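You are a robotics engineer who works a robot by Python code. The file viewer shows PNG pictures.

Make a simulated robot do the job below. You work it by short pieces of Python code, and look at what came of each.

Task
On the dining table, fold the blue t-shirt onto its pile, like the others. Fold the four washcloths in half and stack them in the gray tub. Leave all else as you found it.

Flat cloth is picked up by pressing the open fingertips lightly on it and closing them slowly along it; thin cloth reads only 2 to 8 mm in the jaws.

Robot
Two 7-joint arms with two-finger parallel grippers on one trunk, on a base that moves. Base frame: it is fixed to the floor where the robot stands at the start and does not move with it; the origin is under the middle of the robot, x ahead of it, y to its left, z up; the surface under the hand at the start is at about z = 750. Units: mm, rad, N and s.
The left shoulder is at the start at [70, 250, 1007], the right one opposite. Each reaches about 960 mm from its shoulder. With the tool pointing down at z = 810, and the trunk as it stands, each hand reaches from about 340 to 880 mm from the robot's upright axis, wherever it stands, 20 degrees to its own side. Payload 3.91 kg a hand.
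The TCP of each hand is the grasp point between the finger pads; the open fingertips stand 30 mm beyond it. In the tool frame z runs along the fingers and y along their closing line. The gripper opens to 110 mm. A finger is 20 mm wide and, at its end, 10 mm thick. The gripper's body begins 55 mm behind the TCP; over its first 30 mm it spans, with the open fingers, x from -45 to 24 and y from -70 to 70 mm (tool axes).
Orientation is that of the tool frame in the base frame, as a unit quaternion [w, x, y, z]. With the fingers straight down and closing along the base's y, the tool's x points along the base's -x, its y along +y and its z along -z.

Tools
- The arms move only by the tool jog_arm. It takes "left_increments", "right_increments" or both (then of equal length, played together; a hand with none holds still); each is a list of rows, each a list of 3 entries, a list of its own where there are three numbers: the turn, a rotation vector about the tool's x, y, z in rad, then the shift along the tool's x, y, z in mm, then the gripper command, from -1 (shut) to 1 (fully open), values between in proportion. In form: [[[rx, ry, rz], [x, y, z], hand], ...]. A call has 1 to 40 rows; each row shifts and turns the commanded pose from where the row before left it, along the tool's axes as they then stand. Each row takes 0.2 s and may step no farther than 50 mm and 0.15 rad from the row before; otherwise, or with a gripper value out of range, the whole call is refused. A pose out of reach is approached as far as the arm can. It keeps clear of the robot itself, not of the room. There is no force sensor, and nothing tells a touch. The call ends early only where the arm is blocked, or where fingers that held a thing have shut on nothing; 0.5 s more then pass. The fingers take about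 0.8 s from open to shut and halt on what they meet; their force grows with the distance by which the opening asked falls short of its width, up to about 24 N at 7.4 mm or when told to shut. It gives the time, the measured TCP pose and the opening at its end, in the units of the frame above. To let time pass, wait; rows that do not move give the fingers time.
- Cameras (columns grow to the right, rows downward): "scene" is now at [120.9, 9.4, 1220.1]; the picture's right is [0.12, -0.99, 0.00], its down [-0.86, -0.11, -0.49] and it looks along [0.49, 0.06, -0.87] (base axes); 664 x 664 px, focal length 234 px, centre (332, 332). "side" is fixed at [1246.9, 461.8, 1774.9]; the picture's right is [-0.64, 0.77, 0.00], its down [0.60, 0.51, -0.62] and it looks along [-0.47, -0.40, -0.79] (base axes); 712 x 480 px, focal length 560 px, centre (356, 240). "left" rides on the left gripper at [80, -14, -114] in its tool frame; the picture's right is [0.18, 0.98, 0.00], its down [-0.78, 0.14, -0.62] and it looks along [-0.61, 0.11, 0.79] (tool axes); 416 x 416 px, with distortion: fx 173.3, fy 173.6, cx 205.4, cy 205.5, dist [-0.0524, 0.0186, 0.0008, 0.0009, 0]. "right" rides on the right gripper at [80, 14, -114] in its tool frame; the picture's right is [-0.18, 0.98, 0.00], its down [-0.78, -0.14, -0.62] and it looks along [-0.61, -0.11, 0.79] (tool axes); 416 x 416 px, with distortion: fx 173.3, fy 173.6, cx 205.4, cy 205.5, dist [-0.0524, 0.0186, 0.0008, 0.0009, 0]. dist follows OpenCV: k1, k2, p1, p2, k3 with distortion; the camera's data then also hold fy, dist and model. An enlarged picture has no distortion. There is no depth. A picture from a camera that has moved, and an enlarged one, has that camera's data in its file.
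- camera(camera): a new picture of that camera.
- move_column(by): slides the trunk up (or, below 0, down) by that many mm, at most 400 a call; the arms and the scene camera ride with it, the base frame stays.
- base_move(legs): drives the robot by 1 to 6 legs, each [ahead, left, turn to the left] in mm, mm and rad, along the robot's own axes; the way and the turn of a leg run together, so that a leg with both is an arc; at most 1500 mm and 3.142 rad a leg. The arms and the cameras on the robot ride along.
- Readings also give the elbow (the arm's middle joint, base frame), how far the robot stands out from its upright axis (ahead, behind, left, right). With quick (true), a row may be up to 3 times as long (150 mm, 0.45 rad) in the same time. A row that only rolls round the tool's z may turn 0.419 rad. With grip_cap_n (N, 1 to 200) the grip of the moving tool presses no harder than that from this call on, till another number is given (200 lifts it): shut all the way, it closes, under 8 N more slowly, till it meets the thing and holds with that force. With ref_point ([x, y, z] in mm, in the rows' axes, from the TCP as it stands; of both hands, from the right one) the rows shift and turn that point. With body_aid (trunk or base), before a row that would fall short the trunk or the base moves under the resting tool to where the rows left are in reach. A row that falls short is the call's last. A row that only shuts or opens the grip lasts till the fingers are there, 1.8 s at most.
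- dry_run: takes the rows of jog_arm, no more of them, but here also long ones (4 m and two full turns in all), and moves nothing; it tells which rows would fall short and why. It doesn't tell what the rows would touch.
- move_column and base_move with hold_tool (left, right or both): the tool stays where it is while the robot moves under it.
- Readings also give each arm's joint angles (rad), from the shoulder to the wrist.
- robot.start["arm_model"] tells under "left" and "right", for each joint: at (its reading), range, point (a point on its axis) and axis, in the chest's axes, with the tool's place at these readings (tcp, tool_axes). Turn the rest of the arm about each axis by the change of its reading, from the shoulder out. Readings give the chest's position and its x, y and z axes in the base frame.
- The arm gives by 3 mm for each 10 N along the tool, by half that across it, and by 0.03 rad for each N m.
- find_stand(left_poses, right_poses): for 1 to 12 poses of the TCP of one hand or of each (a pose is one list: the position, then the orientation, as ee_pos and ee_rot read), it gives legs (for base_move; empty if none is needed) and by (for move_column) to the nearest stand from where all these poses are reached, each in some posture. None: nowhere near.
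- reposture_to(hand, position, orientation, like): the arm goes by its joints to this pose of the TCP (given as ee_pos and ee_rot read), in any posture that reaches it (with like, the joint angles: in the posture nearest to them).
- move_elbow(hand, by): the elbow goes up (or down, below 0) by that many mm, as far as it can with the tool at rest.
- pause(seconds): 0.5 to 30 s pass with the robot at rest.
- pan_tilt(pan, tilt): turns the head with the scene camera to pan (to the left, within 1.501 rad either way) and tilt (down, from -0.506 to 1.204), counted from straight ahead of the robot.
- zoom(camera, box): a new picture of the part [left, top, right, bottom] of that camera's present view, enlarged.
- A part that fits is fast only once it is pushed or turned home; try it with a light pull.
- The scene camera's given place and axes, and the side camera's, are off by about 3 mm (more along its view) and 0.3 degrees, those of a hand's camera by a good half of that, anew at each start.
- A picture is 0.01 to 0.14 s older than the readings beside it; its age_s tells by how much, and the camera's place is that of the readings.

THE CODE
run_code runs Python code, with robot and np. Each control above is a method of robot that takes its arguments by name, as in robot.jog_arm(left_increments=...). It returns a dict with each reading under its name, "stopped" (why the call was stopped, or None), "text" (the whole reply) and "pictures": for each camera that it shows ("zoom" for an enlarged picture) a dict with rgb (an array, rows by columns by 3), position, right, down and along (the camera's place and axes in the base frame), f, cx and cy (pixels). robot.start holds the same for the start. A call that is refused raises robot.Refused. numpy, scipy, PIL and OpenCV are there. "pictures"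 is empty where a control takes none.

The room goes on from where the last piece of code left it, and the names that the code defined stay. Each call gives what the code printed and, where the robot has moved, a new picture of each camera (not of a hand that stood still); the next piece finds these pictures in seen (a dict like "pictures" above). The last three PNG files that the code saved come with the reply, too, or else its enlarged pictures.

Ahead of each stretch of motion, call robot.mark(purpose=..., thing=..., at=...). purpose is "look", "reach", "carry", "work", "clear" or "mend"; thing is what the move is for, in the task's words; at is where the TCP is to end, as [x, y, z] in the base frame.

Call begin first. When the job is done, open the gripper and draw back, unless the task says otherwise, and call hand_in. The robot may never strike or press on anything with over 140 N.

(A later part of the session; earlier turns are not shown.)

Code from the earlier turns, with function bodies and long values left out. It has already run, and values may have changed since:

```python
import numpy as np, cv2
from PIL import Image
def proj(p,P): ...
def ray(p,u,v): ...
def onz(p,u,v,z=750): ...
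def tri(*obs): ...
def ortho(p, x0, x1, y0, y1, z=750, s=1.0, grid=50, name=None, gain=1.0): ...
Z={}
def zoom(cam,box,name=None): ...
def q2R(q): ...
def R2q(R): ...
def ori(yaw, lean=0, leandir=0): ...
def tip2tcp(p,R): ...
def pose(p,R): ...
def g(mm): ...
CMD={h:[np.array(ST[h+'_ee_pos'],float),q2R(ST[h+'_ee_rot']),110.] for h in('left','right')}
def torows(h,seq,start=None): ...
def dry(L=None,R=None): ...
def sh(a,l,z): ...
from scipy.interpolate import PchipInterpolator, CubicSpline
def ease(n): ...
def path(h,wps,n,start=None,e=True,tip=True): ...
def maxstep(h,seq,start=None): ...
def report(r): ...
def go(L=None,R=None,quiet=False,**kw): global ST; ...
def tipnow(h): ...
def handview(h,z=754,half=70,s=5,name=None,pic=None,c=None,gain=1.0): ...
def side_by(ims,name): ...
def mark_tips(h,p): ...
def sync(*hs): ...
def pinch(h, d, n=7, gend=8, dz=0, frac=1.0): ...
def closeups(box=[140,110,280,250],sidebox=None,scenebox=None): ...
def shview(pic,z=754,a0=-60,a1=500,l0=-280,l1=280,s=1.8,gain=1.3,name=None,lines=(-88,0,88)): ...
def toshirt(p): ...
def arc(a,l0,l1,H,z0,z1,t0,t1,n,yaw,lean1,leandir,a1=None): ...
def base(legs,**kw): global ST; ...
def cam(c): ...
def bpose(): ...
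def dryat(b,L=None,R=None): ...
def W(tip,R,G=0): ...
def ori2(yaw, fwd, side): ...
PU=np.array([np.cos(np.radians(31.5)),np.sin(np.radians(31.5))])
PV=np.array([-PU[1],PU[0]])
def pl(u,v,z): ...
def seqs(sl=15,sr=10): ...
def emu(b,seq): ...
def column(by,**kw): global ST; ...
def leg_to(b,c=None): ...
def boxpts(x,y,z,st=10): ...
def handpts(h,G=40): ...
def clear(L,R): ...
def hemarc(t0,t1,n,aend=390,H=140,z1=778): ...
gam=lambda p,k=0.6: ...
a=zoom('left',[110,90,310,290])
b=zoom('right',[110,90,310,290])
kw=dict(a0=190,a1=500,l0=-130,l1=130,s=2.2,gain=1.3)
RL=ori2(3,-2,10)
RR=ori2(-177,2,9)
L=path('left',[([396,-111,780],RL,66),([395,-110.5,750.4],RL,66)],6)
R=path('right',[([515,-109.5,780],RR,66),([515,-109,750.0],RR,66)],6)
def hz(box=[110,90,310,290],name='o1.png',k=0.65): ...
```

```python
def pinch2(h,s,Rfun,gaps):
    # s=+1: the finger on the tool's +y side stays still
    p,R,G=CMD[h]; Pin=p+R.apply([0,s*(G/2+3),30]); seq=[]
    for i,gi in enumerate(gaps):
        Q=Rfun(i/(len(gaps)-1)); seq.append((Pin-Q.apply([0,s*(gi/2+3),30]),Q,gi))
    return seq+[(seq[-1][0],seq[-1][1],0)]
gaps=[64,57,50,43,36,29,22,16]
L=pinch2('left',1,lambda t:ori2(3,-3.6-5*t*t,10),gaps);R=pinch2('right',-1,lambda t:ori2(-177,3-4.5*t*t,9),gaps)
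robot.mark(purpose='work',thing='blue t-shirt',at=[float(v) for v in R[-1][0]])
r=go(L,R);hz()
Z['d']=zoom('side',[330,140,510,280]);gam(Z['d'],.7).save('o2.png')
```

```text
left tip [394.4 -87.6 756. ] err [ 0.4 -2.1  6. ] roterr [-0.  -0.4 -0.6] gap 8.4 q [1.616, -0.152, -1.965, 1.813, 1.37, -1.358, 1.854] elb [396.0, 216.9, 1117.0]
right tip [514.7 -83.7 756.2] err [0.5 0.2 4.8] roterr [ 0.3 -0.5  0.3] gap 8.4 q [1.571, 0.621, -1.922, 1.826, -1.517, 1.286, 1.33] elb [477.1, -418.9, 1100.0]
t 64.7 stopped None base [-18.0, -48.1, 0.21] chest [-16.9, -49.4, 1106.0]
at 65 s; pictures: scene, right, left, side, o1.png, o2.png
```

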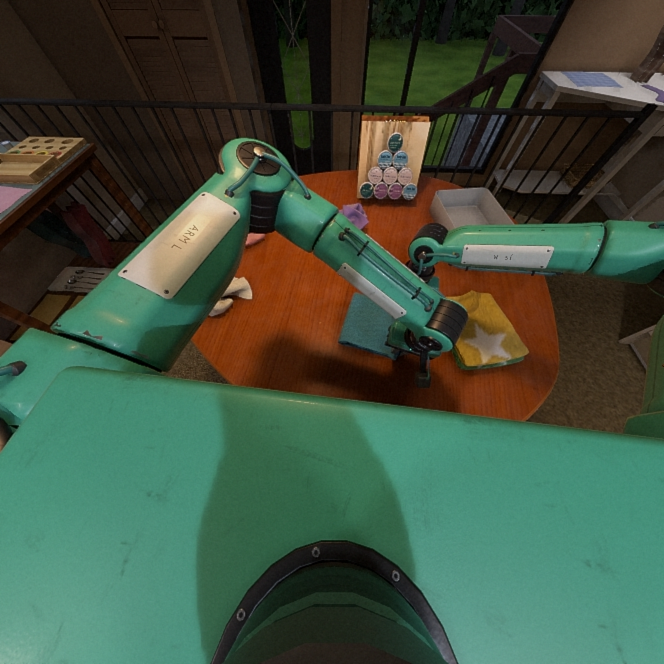

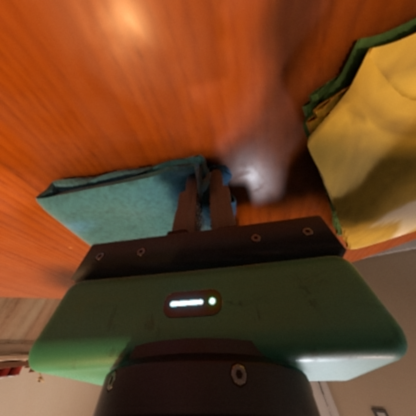

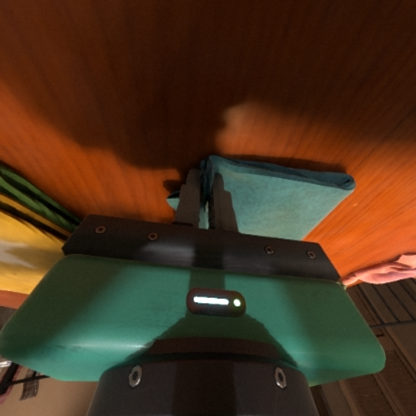

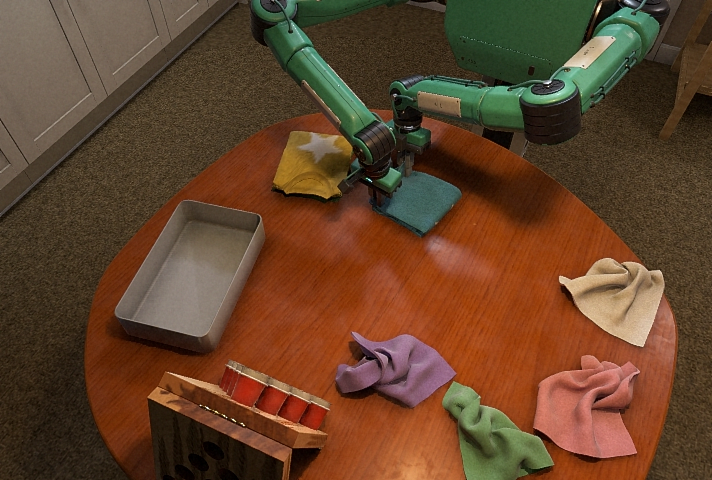

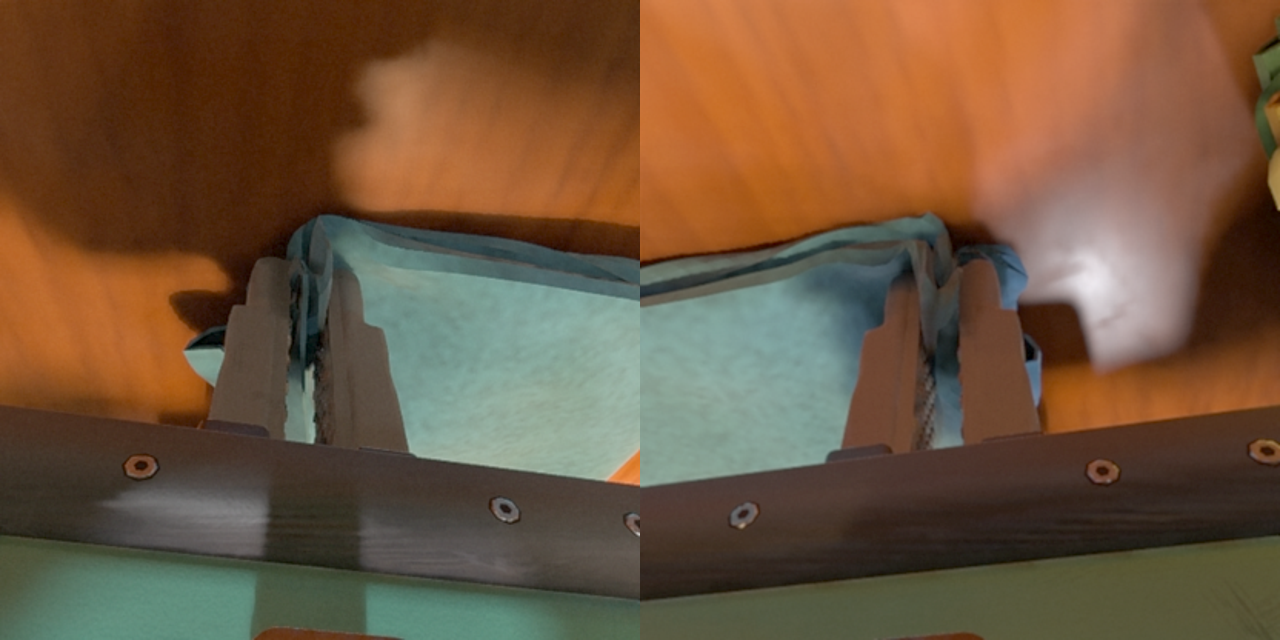

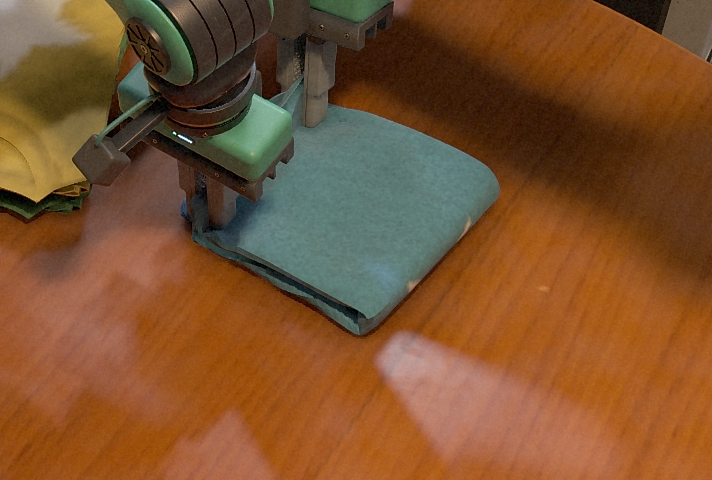

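```python
tL=CMD['left'][0]+CMD['left'][1].apply([0,0,30]);tR=CMD['right'][0]+CMD['right'][1].apply([0,0,30])
print(toshirt(tL),toshirt(tR))
robot.mark(purpose='carry',thing='blue t-shirt',at=[float(v) for v in pl(160,-60,835)])
L=path('left',[(sh(380,-74,785),ori2(3,-6,10),0),(sh(355,-74,835),ori2(3,-2,10),0)],8)
R=path('right',[(sh(380,47,785),ori2(-177,3,9),0),(sh(355,47,835),ori2(-177,2,9),0)],8)
dry(L,R);r=go(L,R);hz(box=[90,70,330,310])
Z['d']=zoom('side',[330,140,510,280]);Z['s']=zoom('scene',[310,260,450,400]);side_by([gam(Z['d'],.7),gam(Z['s'],.7)],'o2.png')
```

```text
[382.4 -73.8] [387.3  46.3]
every row is in reach
left tip [392.4 -58.5 834.6] err [ 0.2 -0.6 -0.4] roterr [ 0.2 -0.2 -0.1] gap 7.4 q [1.726, 0.019, -1.836, 1.988, 1.435, -1.349, 1.826] elb [385.0, 284.1, 1162.0]
right tip [512.6 -52.  835.4] err [-0.5 -0.5  0.4] roterr [ 0.3 -0.3  0. ] gap 7.8 q [1.662, 0.614, -1.817, 1.857, -1.398, 1.354, 1.363] elb [477.0, -415.9, 1131.0]
t 67.6 stopped None base [-18.0, -48.0, 0.21] chest [-14.7, -48.7, 1104.5]
at 68 s; pictures: scene, right, left, side, o1.png, o2.png
```

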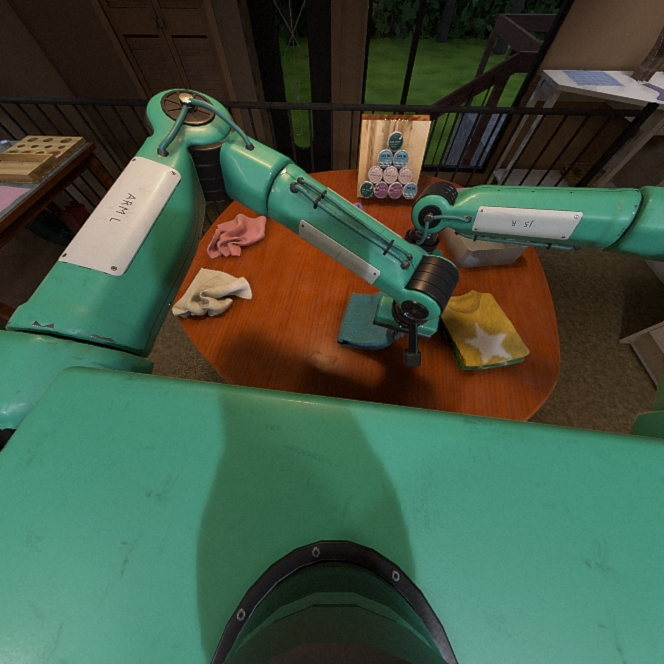

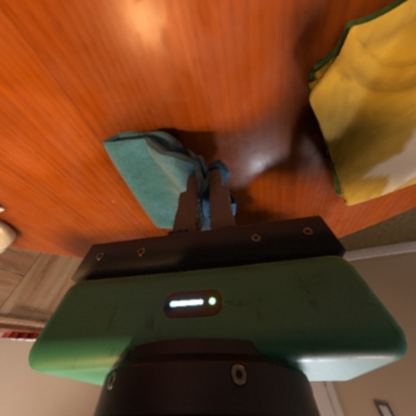

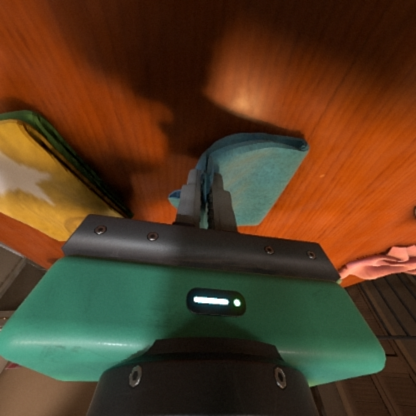

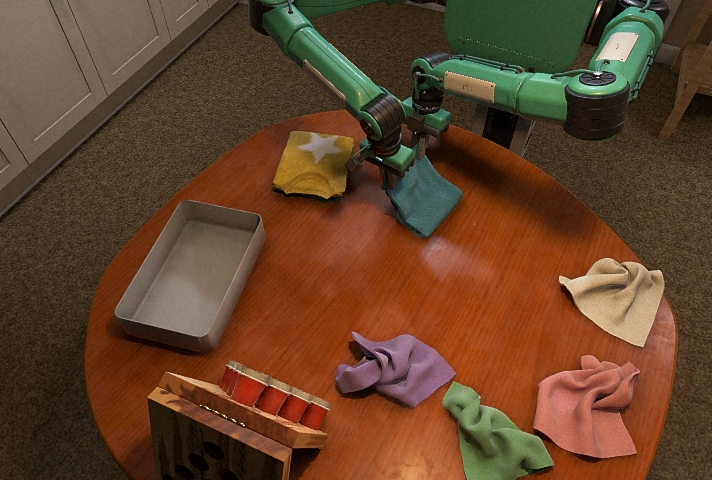

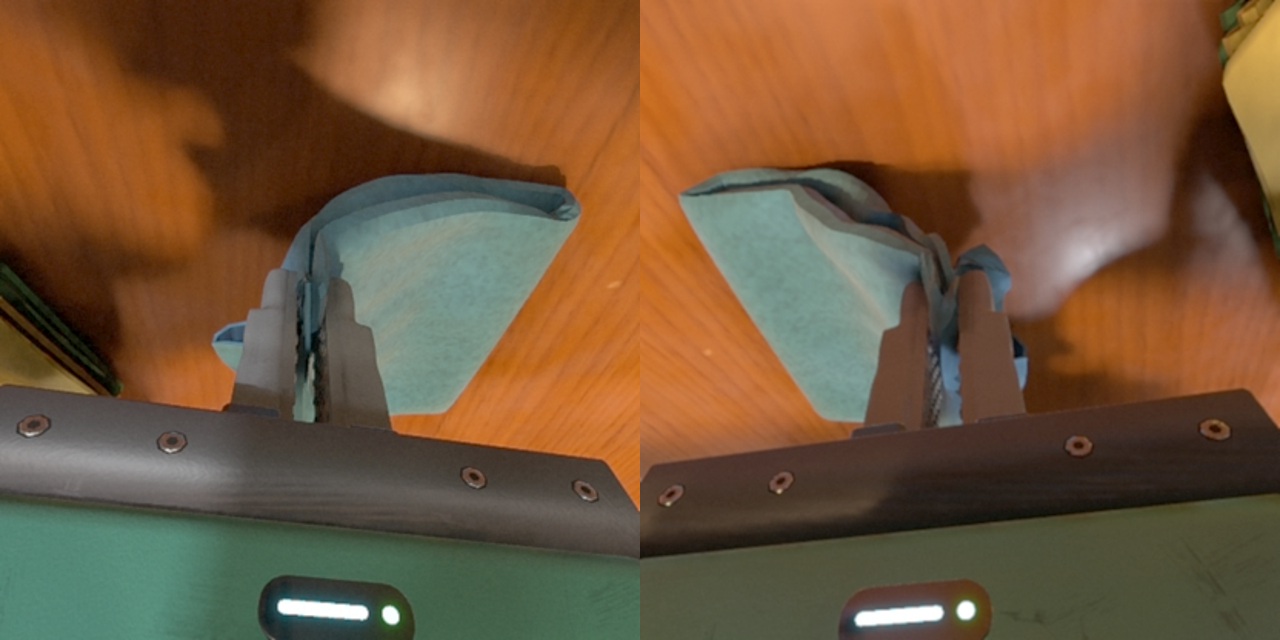

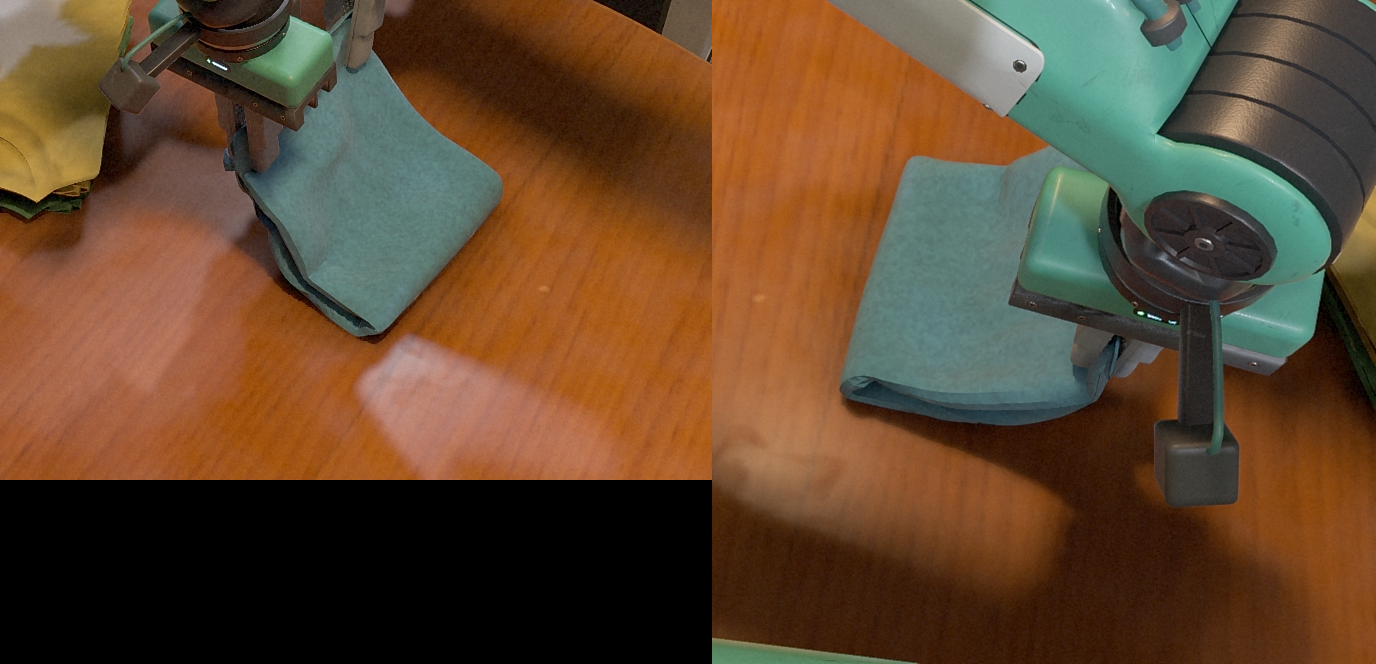

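```python
PF=np.array([446.5,-320.5])
def pair(c,ang,z,fwd,half=60.5,sl=10,sr=9):
    # c: midpoint; ang: direction (deg) in which the collar will point; left hand on its left
    a=np.radians(ang);v=np.array([-np.sin(a),np.cos(a)]);c=np.asarray(c)[:2]
    return (np.r_[c+half*v,z],ori2(ang-90,fwd,sl),0),(np.r_[c-half*v,z],ori2(ang-270,-fwd,sr),0)
w=[pair(sh(305,-13.5,0),93,905,0),pair(sh(320,-13.5,0),85,975,0),pair([440,-200],52,995,0),pair(pl(-15,0,0),31.6,985,0)]
L=path('left',[x[0] for x in w],26);R=path('right',[x[1] for x in w],26)
print(maxstep('left',L),maxstep('right',R),min(clear(L,R)),np.ptp([np.linalg.norm(a[0]+a[1].apply([0,0,30])-b[0]-b[1].apply([0,0,30])) for a,b in zip(L,R)]))
w2=[pair(pl(-12,0,0),31.6,945,3),pair(pl(50,0,0),31.6,928,12),pair(pl(110,0,0),31.6,882,22),pair(pl(145,0,0),31.6,835,30),pair(pl(157,0,0),31.6,812,33)]
L2=path('left',[x[0] for x in w2],14,start=L[-1]);R2=path('right',[x[1] for x in w2],14,start=R[-1])
r=dry(L+L2,R+R2)
```

```text
(np.float64(24.696312202325615), np.float64(0.07783831060725314)) (np.float64(29.467371890140893), np.float64(0.06696229648113568)) 25 6.132815001987765
every row is in reach
at 68 s; pictures: scene, side
```

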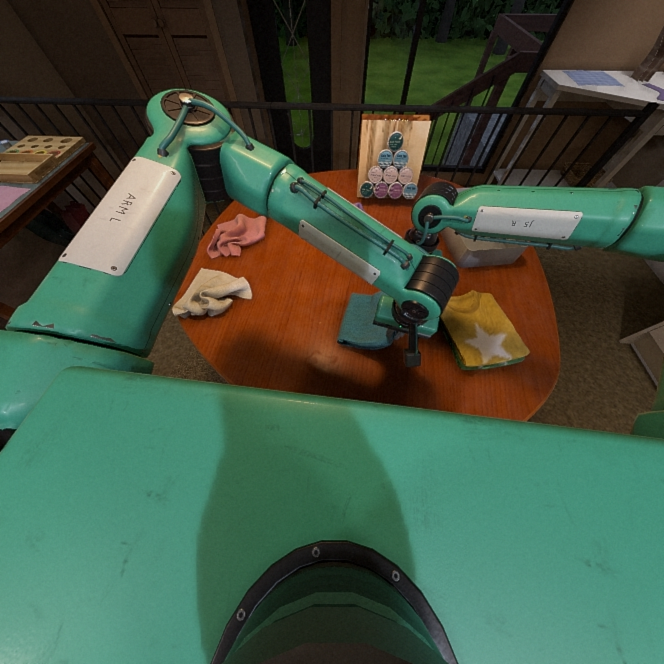

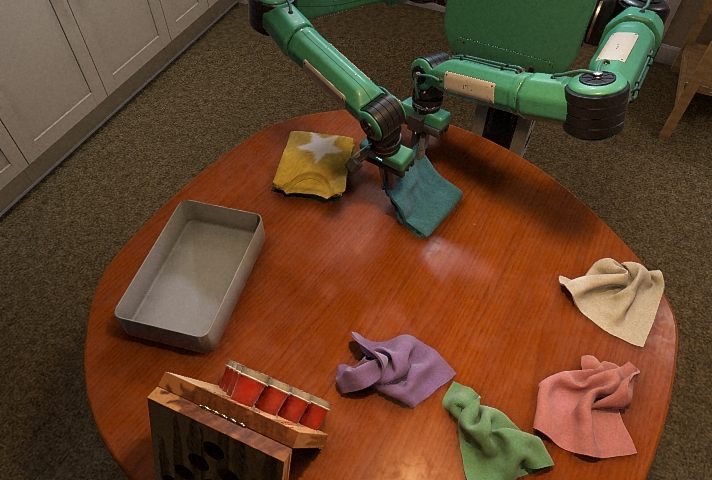

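```python
def interp(params,n,T=None,e=True,w=None):
    P=np.array(params,float)
    if T is None:
        ww=np.ones(P.shape[1]) if w is None else np.array(w)
        T=np.r_[0,np.cumsum(np.linalg.norm(np.diff(P,axis=0)*ww,axis=1)+1e-6)]
    T=np.array(T,float)/T[-1]; t=np.clip(ease(n) if e else np.arange(1,n+1)/n,0,1)
    return PchipInterpolator(T,P)(t)
def pairpath(params,n,**k):
    Q=interp(params,n,**k);ws=[pair(q[:2],q[3],q[2],q[4]) for q in Q]
    return [W(*x[0]) for x in ws],[W(*x[1]) for x in ws]
PP=[[*sh(355,-13.5,835),93,-2],[*sh(315,-13.5,905),92,0],[*sh(330,-13.5,970),83,0],[440,-200,990,52,0],[*pl(-15,0,980),31.6,0]]
L,R=pairpath(PP,26)
print(maxstep('left',L),maxstep('right',R),min(clear(L,R)));dry(L,R)
r=go(L,R);hz(box=[90,70,330,310])
Z['d']=zoom('side',[220,40,420,220]);Z['s']=zoom('scene',[400,240,580,420]);side_by([gam(Z['d'],.7),gam(Z['s'],.7)],'o2.png')
```

```text
(np.float64(22.816603789397906), np.float64(0.07127072555857923)) (np.float64(30.025679272647324), np.float64(0.07127072555857915)) 25
every row is in reach
left tip [ 402.2 -277.5  978.9] err [ 0.2 -0.6 -1.1] roterr [-0.1  0.1 -0. ] gap 7.1 q [1.826, -0.365, -1.522, 1.464, 1.712, -1.403, 0.606] elb [376.1, 129.0, 1198.9]
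right tip [ 466.4 -381.   978.9] err [ 0.9 -1.  -1.1] roterr [-0.1 -0.1  0.3] gap 7.4 q [2.009, 1.529, -1.747, 2.128, -1.269, 1.735, 1.871] elb [221.1, -659.8, 1118.8]
t 73.3 stopped None base [-18.0, -48.0, 0.21] chest [-15.5, -51.0, 1105.9]
at 74 s; pictures: scene, right, left, side, o1.png, o2.png
```

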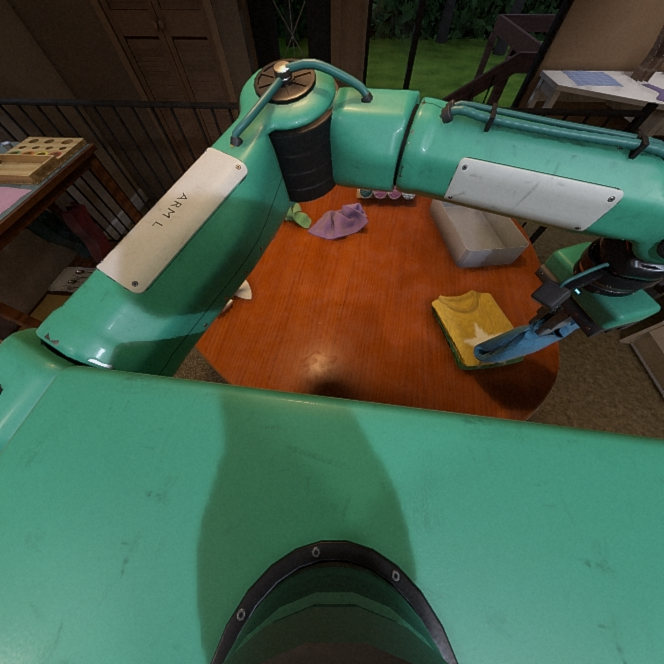

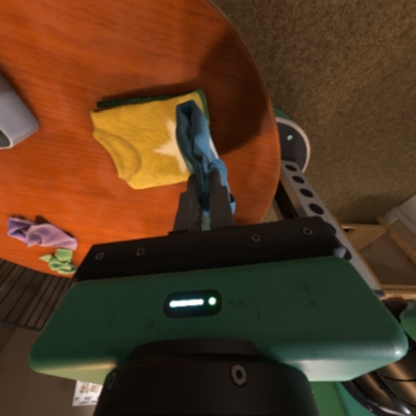

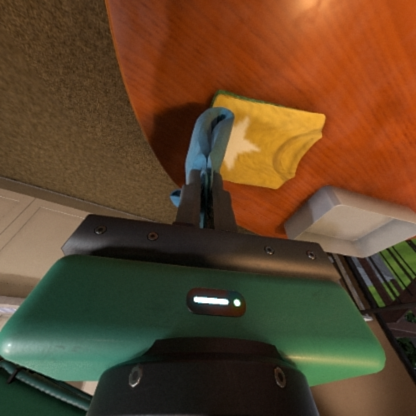

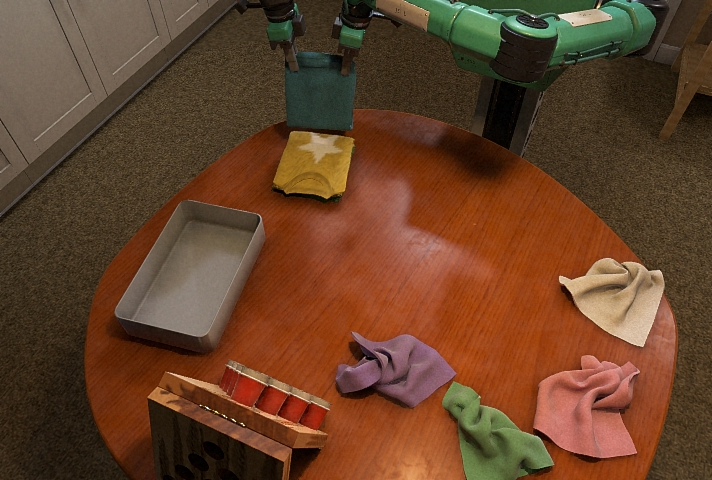

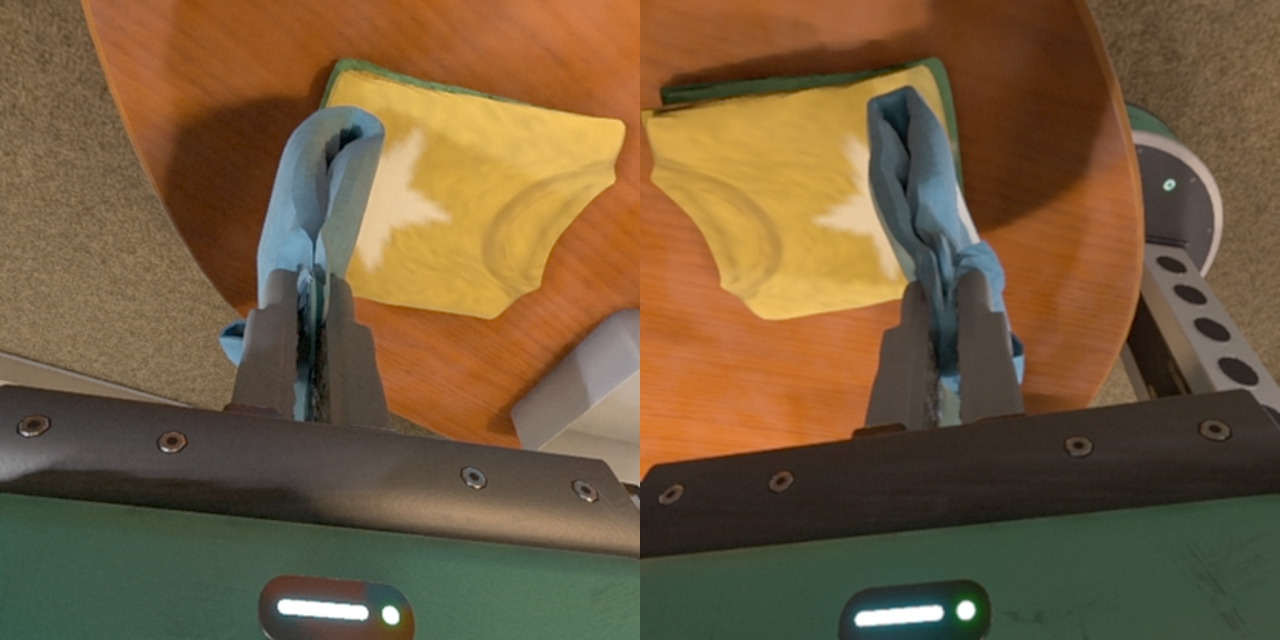

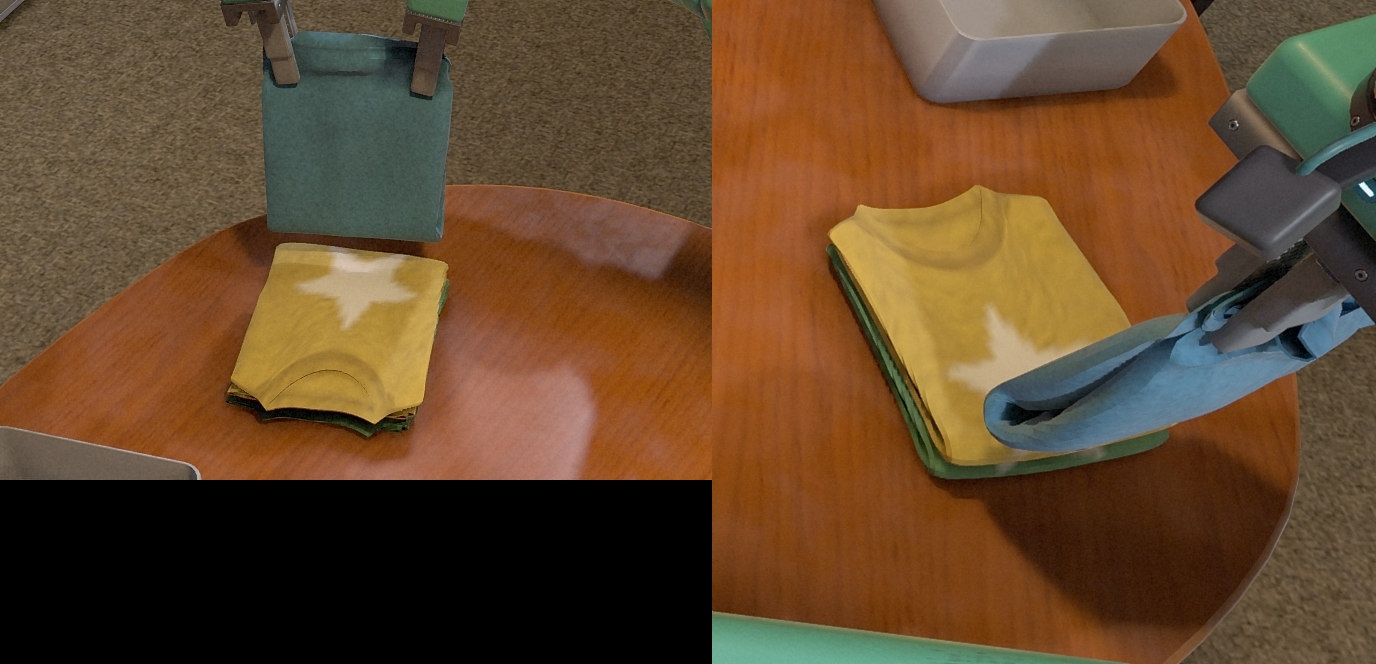

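```python
def topile(p): d=np.asarray(p)[:2]-PF; return np.r_[d@PU,d@PV,p[2]].round(1)
k=416/640
X,e=tri((Z['d'],440,241),(Z['s'],276,415),(Z['l'],352*k,110*k));print(topile(X),e)
X,e=tri((Z['d'],269,230),(Z['r'],(893-640)*k,90*k));print(topile(X),e)
for n,A,B in [('foldL',(447,263),(238,457)),('shL',(425,403),(117,225)),('shR',(230,382),(333,198)),('neckR',(266,410),(266,185)),('neckL',(373,423),(148,205))]:
    X,e=tri((Z['d'],*A),(Z['s'],*B));print(n,topile(X),e)
print(topile(onz(Z['d'],277,246,786)))
```

```text
[  6.9  75.2 826. ] [1.8 4.6 5.1]
[  9.6 -89.6 819.4] [1.8 1.8]
foldL [  0.   82.5 789.3] [1.7 1.7]
shL [190.1  88.9 795. ] [1.3 1.3]
shR [183.7 -91.9 787.5] [0.8 0.8]
neckR [209.6 -52.3 783.1] [0.1 0.1]
neckL [210.9  46.6 782.6] [0.7 0.7]
[ -4.8 -89.8 786. ]
at 74 s; pictures: none, as the robot has not moved
```

```python
PP=[[*pl(-15,0,980),31.6,0],[*pl(-12,4,950),31.6,12],[*pl(30,4,938),31.6,18],[*pl(80,4,918),31.6,24],[*pl(125,4,878),31.6,29],[*pl(148,4,838),31.6,32],[*pl(155,4,816),31.6,33]]
L,R=pairpath(PP,22)
print(maxstep('left',L),maxstep('right',R),min(clear(L,R)));dry(L,R)
r=go(L,R);hz(box=[90,70,330,310])
Z['d']=zoom('side',[240,90,400,230]);Z['s']=zoom('scene',[410,260,550,400]);side_by([gam(Z['d'],.7),gam(Z['s'],.7)],'o2.png')
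```

```text
(np.float64(16.857111869826685), np.float64(0.06012540411390533)) (np.float64(16.854036543639445), np.float64(0.06012540411390535)) 16
every row is in reach
left tip [ 545.4 -186.1  815.2] err [ 0.5 -1.5 -0.8] roterr [-0.  -0.2 -0.1] gap 6.8 q [1.347, -0.218, -1.508, 0.918, 1.922, -1.438, -0.209] elb [386.0, 187.0, 1022.2]
right tip [ 609.6 -287.7  815.6] err [ 1.3 -0.1 -0.4] roterr [-0.  -0.1 -0. ] gap 7.4 q [1.63, 0.773, -1.953, 1.339, -1.206, 1.789, 1.712] elb [450.9, -474.1, 1115.9]
t 78.9 stopped None base [-18.0, -48.0, 0.21] chest [-14.3, -49.6, 1105.7]
at 79 s; pictures: scene, right, left, side, o1.png, o2.png
```

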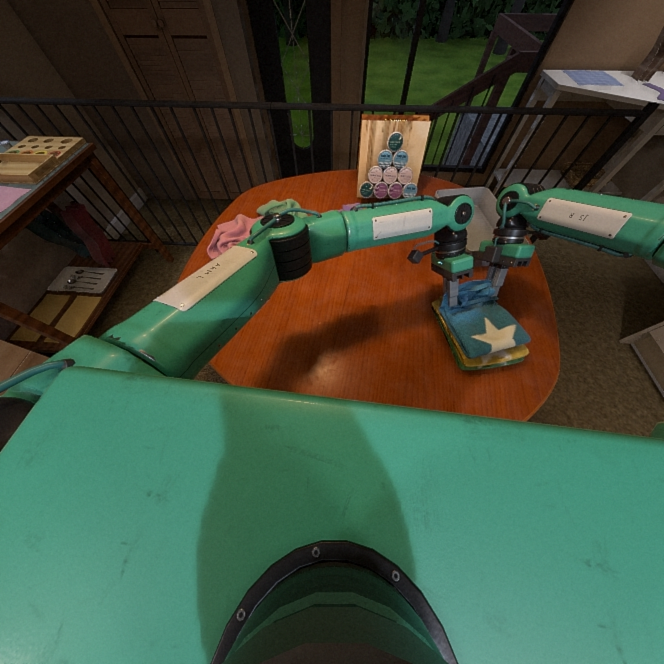

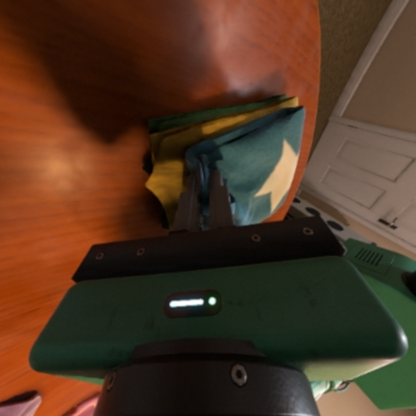

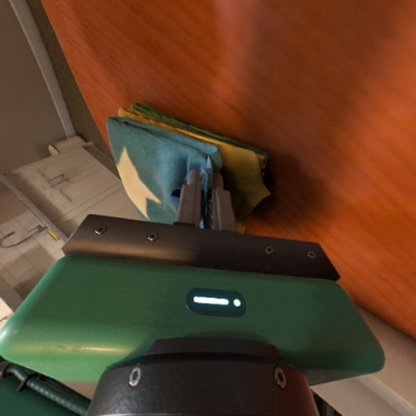

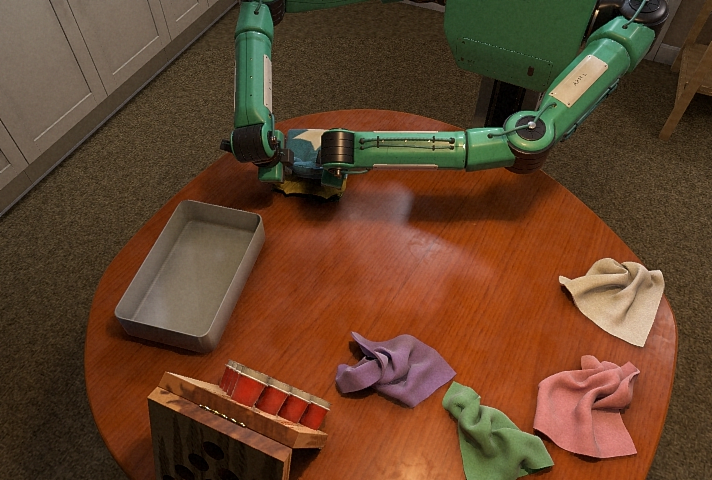

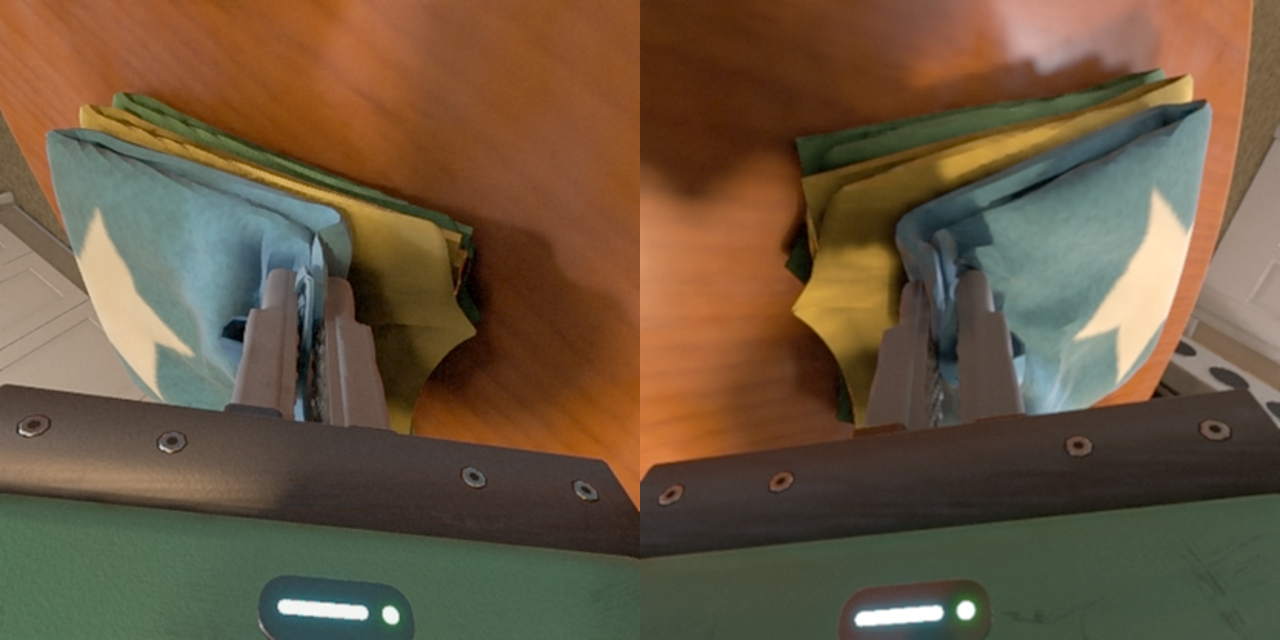

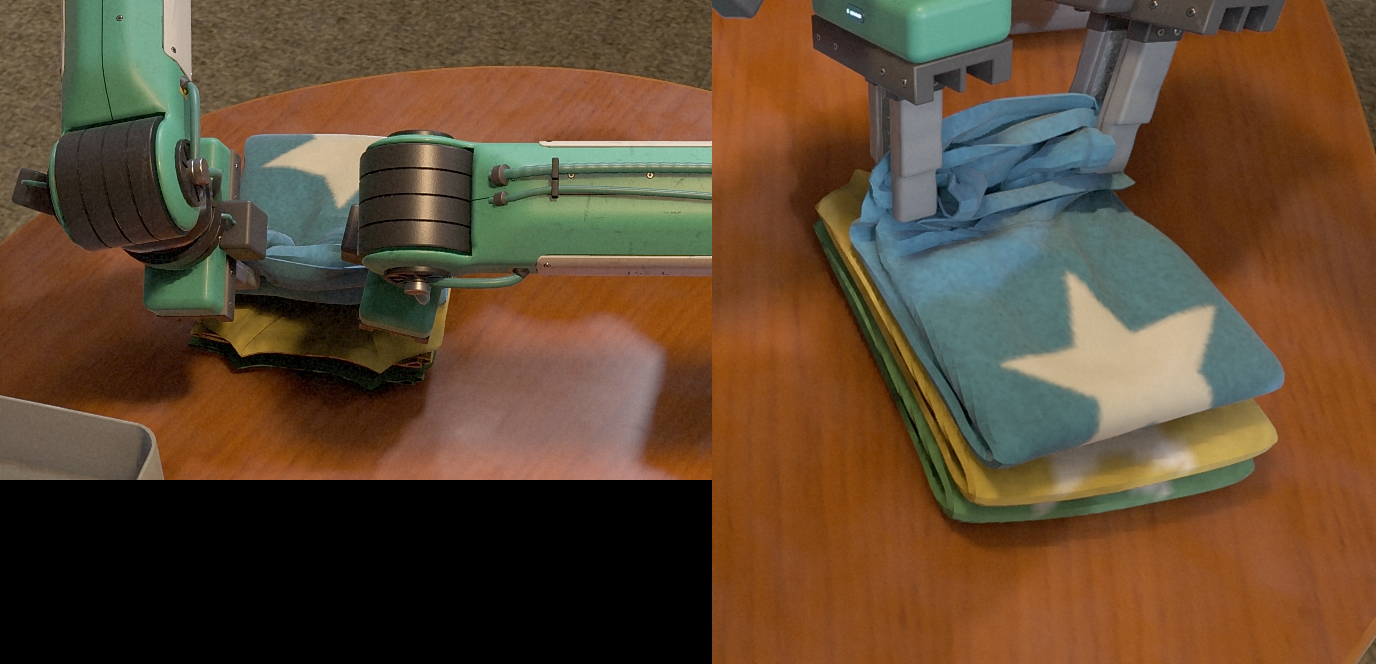

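```python
for n,obs in [('blueFoldL',[(Z['s'],285,455),(Z['l'],48*k,134*k)]),('yellowFoldL',[(Z['s'],272,492),(Z['l'],82*k,110*k)]),('greenFoldL',[(Z['s'],243,512),(Z['l'],114*k,96*k)]),('blueFoldR',[(Z['s'],571,378),(Z['r'],(1208-640)*k,103*k),(Z['d'],247,137)]),('yellowFoldR',[(Z['s'],565,438),(Z['r'],(1191-640)*k,77*k)]),('greenFoldR',[(Z['s'],541,466),(Z['r'],(1161-640)*k,70*k)])]:
    X,e=tri(*obs);print(n,topile(X),e)
```

```text
blueFoldL [ 10.4  80.5 813.9] [1. 1.]
yellowFoldL [3.00e-01 8.12e+01 7.89e+02] [2.7 2.7]
greenFoldL [ -0.9  84.6 767.3] [0.9 0.9]
blueFoldR [ 18.8 -87.2 814.1] [1.7 1.3 0.5]
yellowFoldR [ -4.3 -88.2 788.8] [1.5 1.5]
greenFoldR [-10.9 -86.9 767.3] [1.6 1.6]
at 79 s; pictures: none, as the robot has not moved
```

```python
PP=[[*pl(155,4,816),31.6,33],[*pl(145,4,823),30.5,33],[*pl(133,3,820),29,33]]
L,R=pairpath(PP,5);dry(L,R)
r=go(L,R);hz(box=[90,70,330,310])
Z['d']=zoom('side',[240,90,400,230]);Z['s']=zoom('scene',[410,260,550,400]);side_by([gam(Z['d'],.7),gam(Z['s'],.7)],'o2.png')
```

```text
every row is in reach
left tip [ 528.3 -196.9  819.2] err [-0.6 -1.5 -0.8] roterr [ 0.2  0.1 -0.4] gap 6.5 q [1.347, -0.236, -1.506, 0.942, 1.918, -1.457, -0.209] elb [386.0, 181.0, 1022.0]
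right tip [ 588.2 -301.6  819.7] err [ 0.4 -0.2 -0.3] roterr [ 0.3 -0.2  0.5] gap 7.4 q [1.644, 0.848, -1.951, 1.433, -1.203, 1.777, 1.768] elb [434.9, -500.1, 1119.1]
t 81.1 stopped None base [-18.0, -48.0, 0.21] chest [-14.3, -49.7, 1105.7]
at 81 s; pictures: scene, right, left, side, o1.png, o2.png
```

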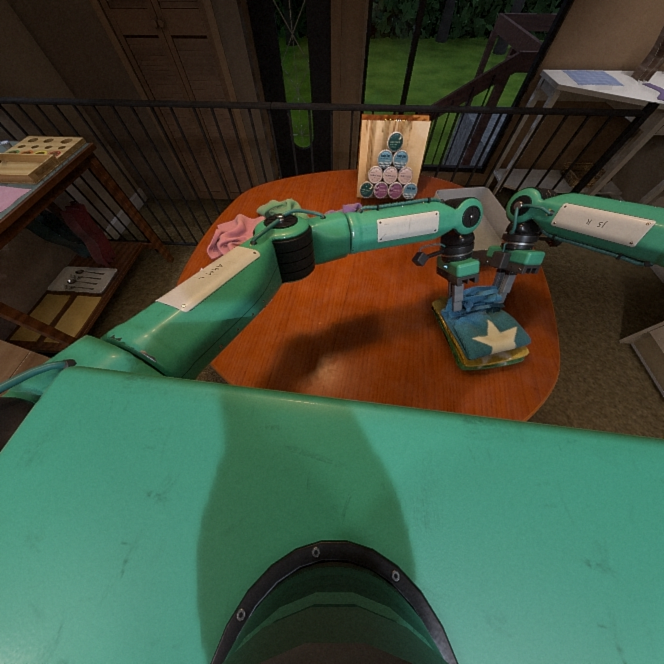

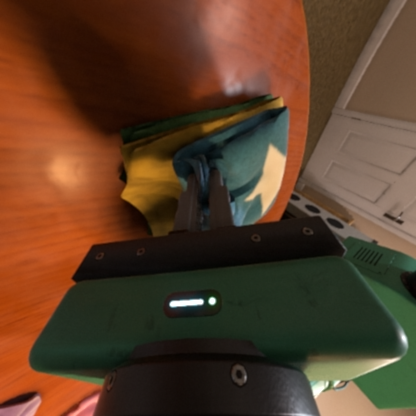

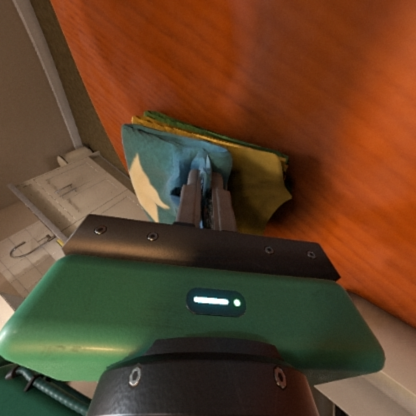

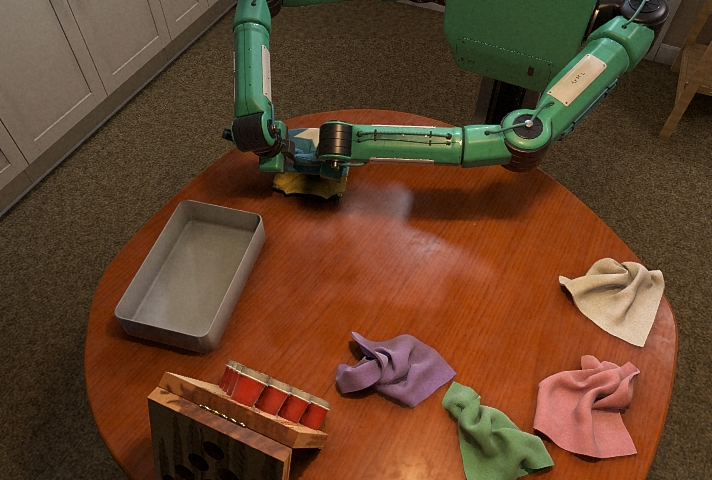

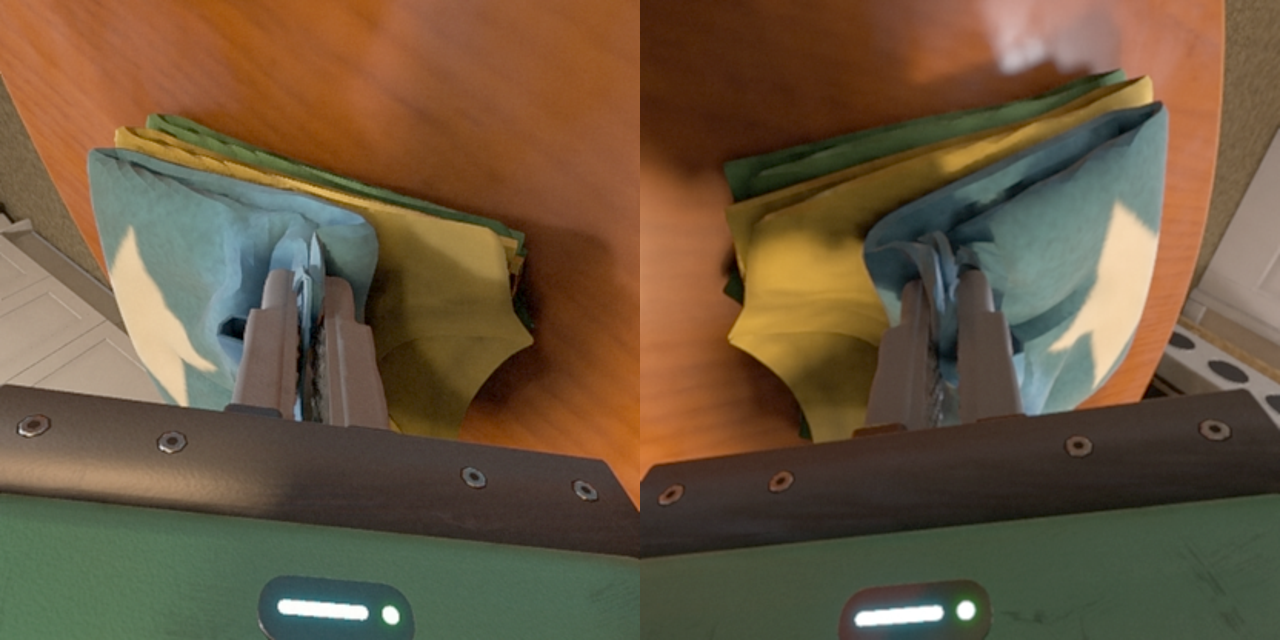

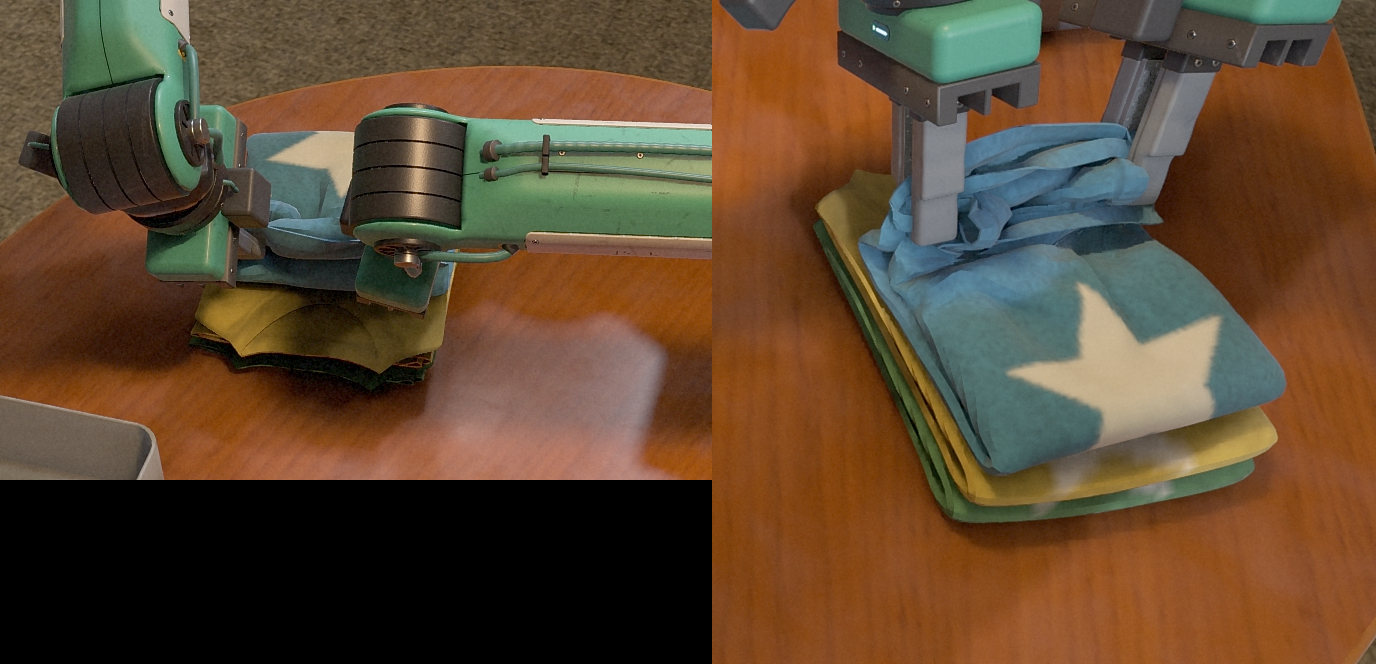

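```python
def pairpathG(params,n,**k):
    Q=interp(params,n,**k);ws=[pair(q[:2],q[3],q[2],q[4]) for q in Q]
    return [W(x[0][0],x[0][1],q[5]) for x,q in zip(ws,Q)],[W(x[1][0],x[1][1],q[5]) for x,q in zip(ws,Q)]
PP=[[*pl(133,3,820),29,33,0],[*pl(149,3,815),30.5,30,0],[*pl(152,3,814),31,24,30],[*pl(200,3,812),31.6,12,32],[*pl(240,3,810),31.6,6,32],[*pl(245,3,870),31.6,0,40]]
L,R=pairpathG(PP,17,T=[0,2,5,10,14,17],e=False);dry(L,R);print(min(clear(L,R)))
robot.mark(purpose='clear',thing='blue t-shirt',at=[float(v) for v in R[-1][0]])
r=go(L,R);hz(box=[90,50,330,290])
Z['d']=zoom('side',[240,90,400,230]);Z['s']=zoom('scene',[410,260,550,400]);side_by([gam(Z['d'],.7),gam(Z['s'],.7)],'o2.png')
```

```text
every row is in reach
17
left tip [ 621.1 -138.7  869.7] err [-1.  -0.2 -0.3] roterr [-0.   0.  -0.1] gap 40.0 q [1.593, -0.178, -1.658, 1.091, 1.625, -1.323, 0.03] elb [396.0, 205.1, 1114.0]
right tip [ 685.7 -241.5  869.5] err [ 0.1 -0.1 -0.5] roterr [ 0.1 -0.2  0.1] gap 39.7 q [1.716, 0.894, -1.834, 1.477, -1.314, 1.391, 1.773] elb [423.8, -514.0, 1140.2]
t 85.0 stopped None base [-18.1, -48.0, 0.21] chest [-14.6, -49.5, 1106.6]
at 85 s; pictures: scene, right, left, side, o1.png, o2.png
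```

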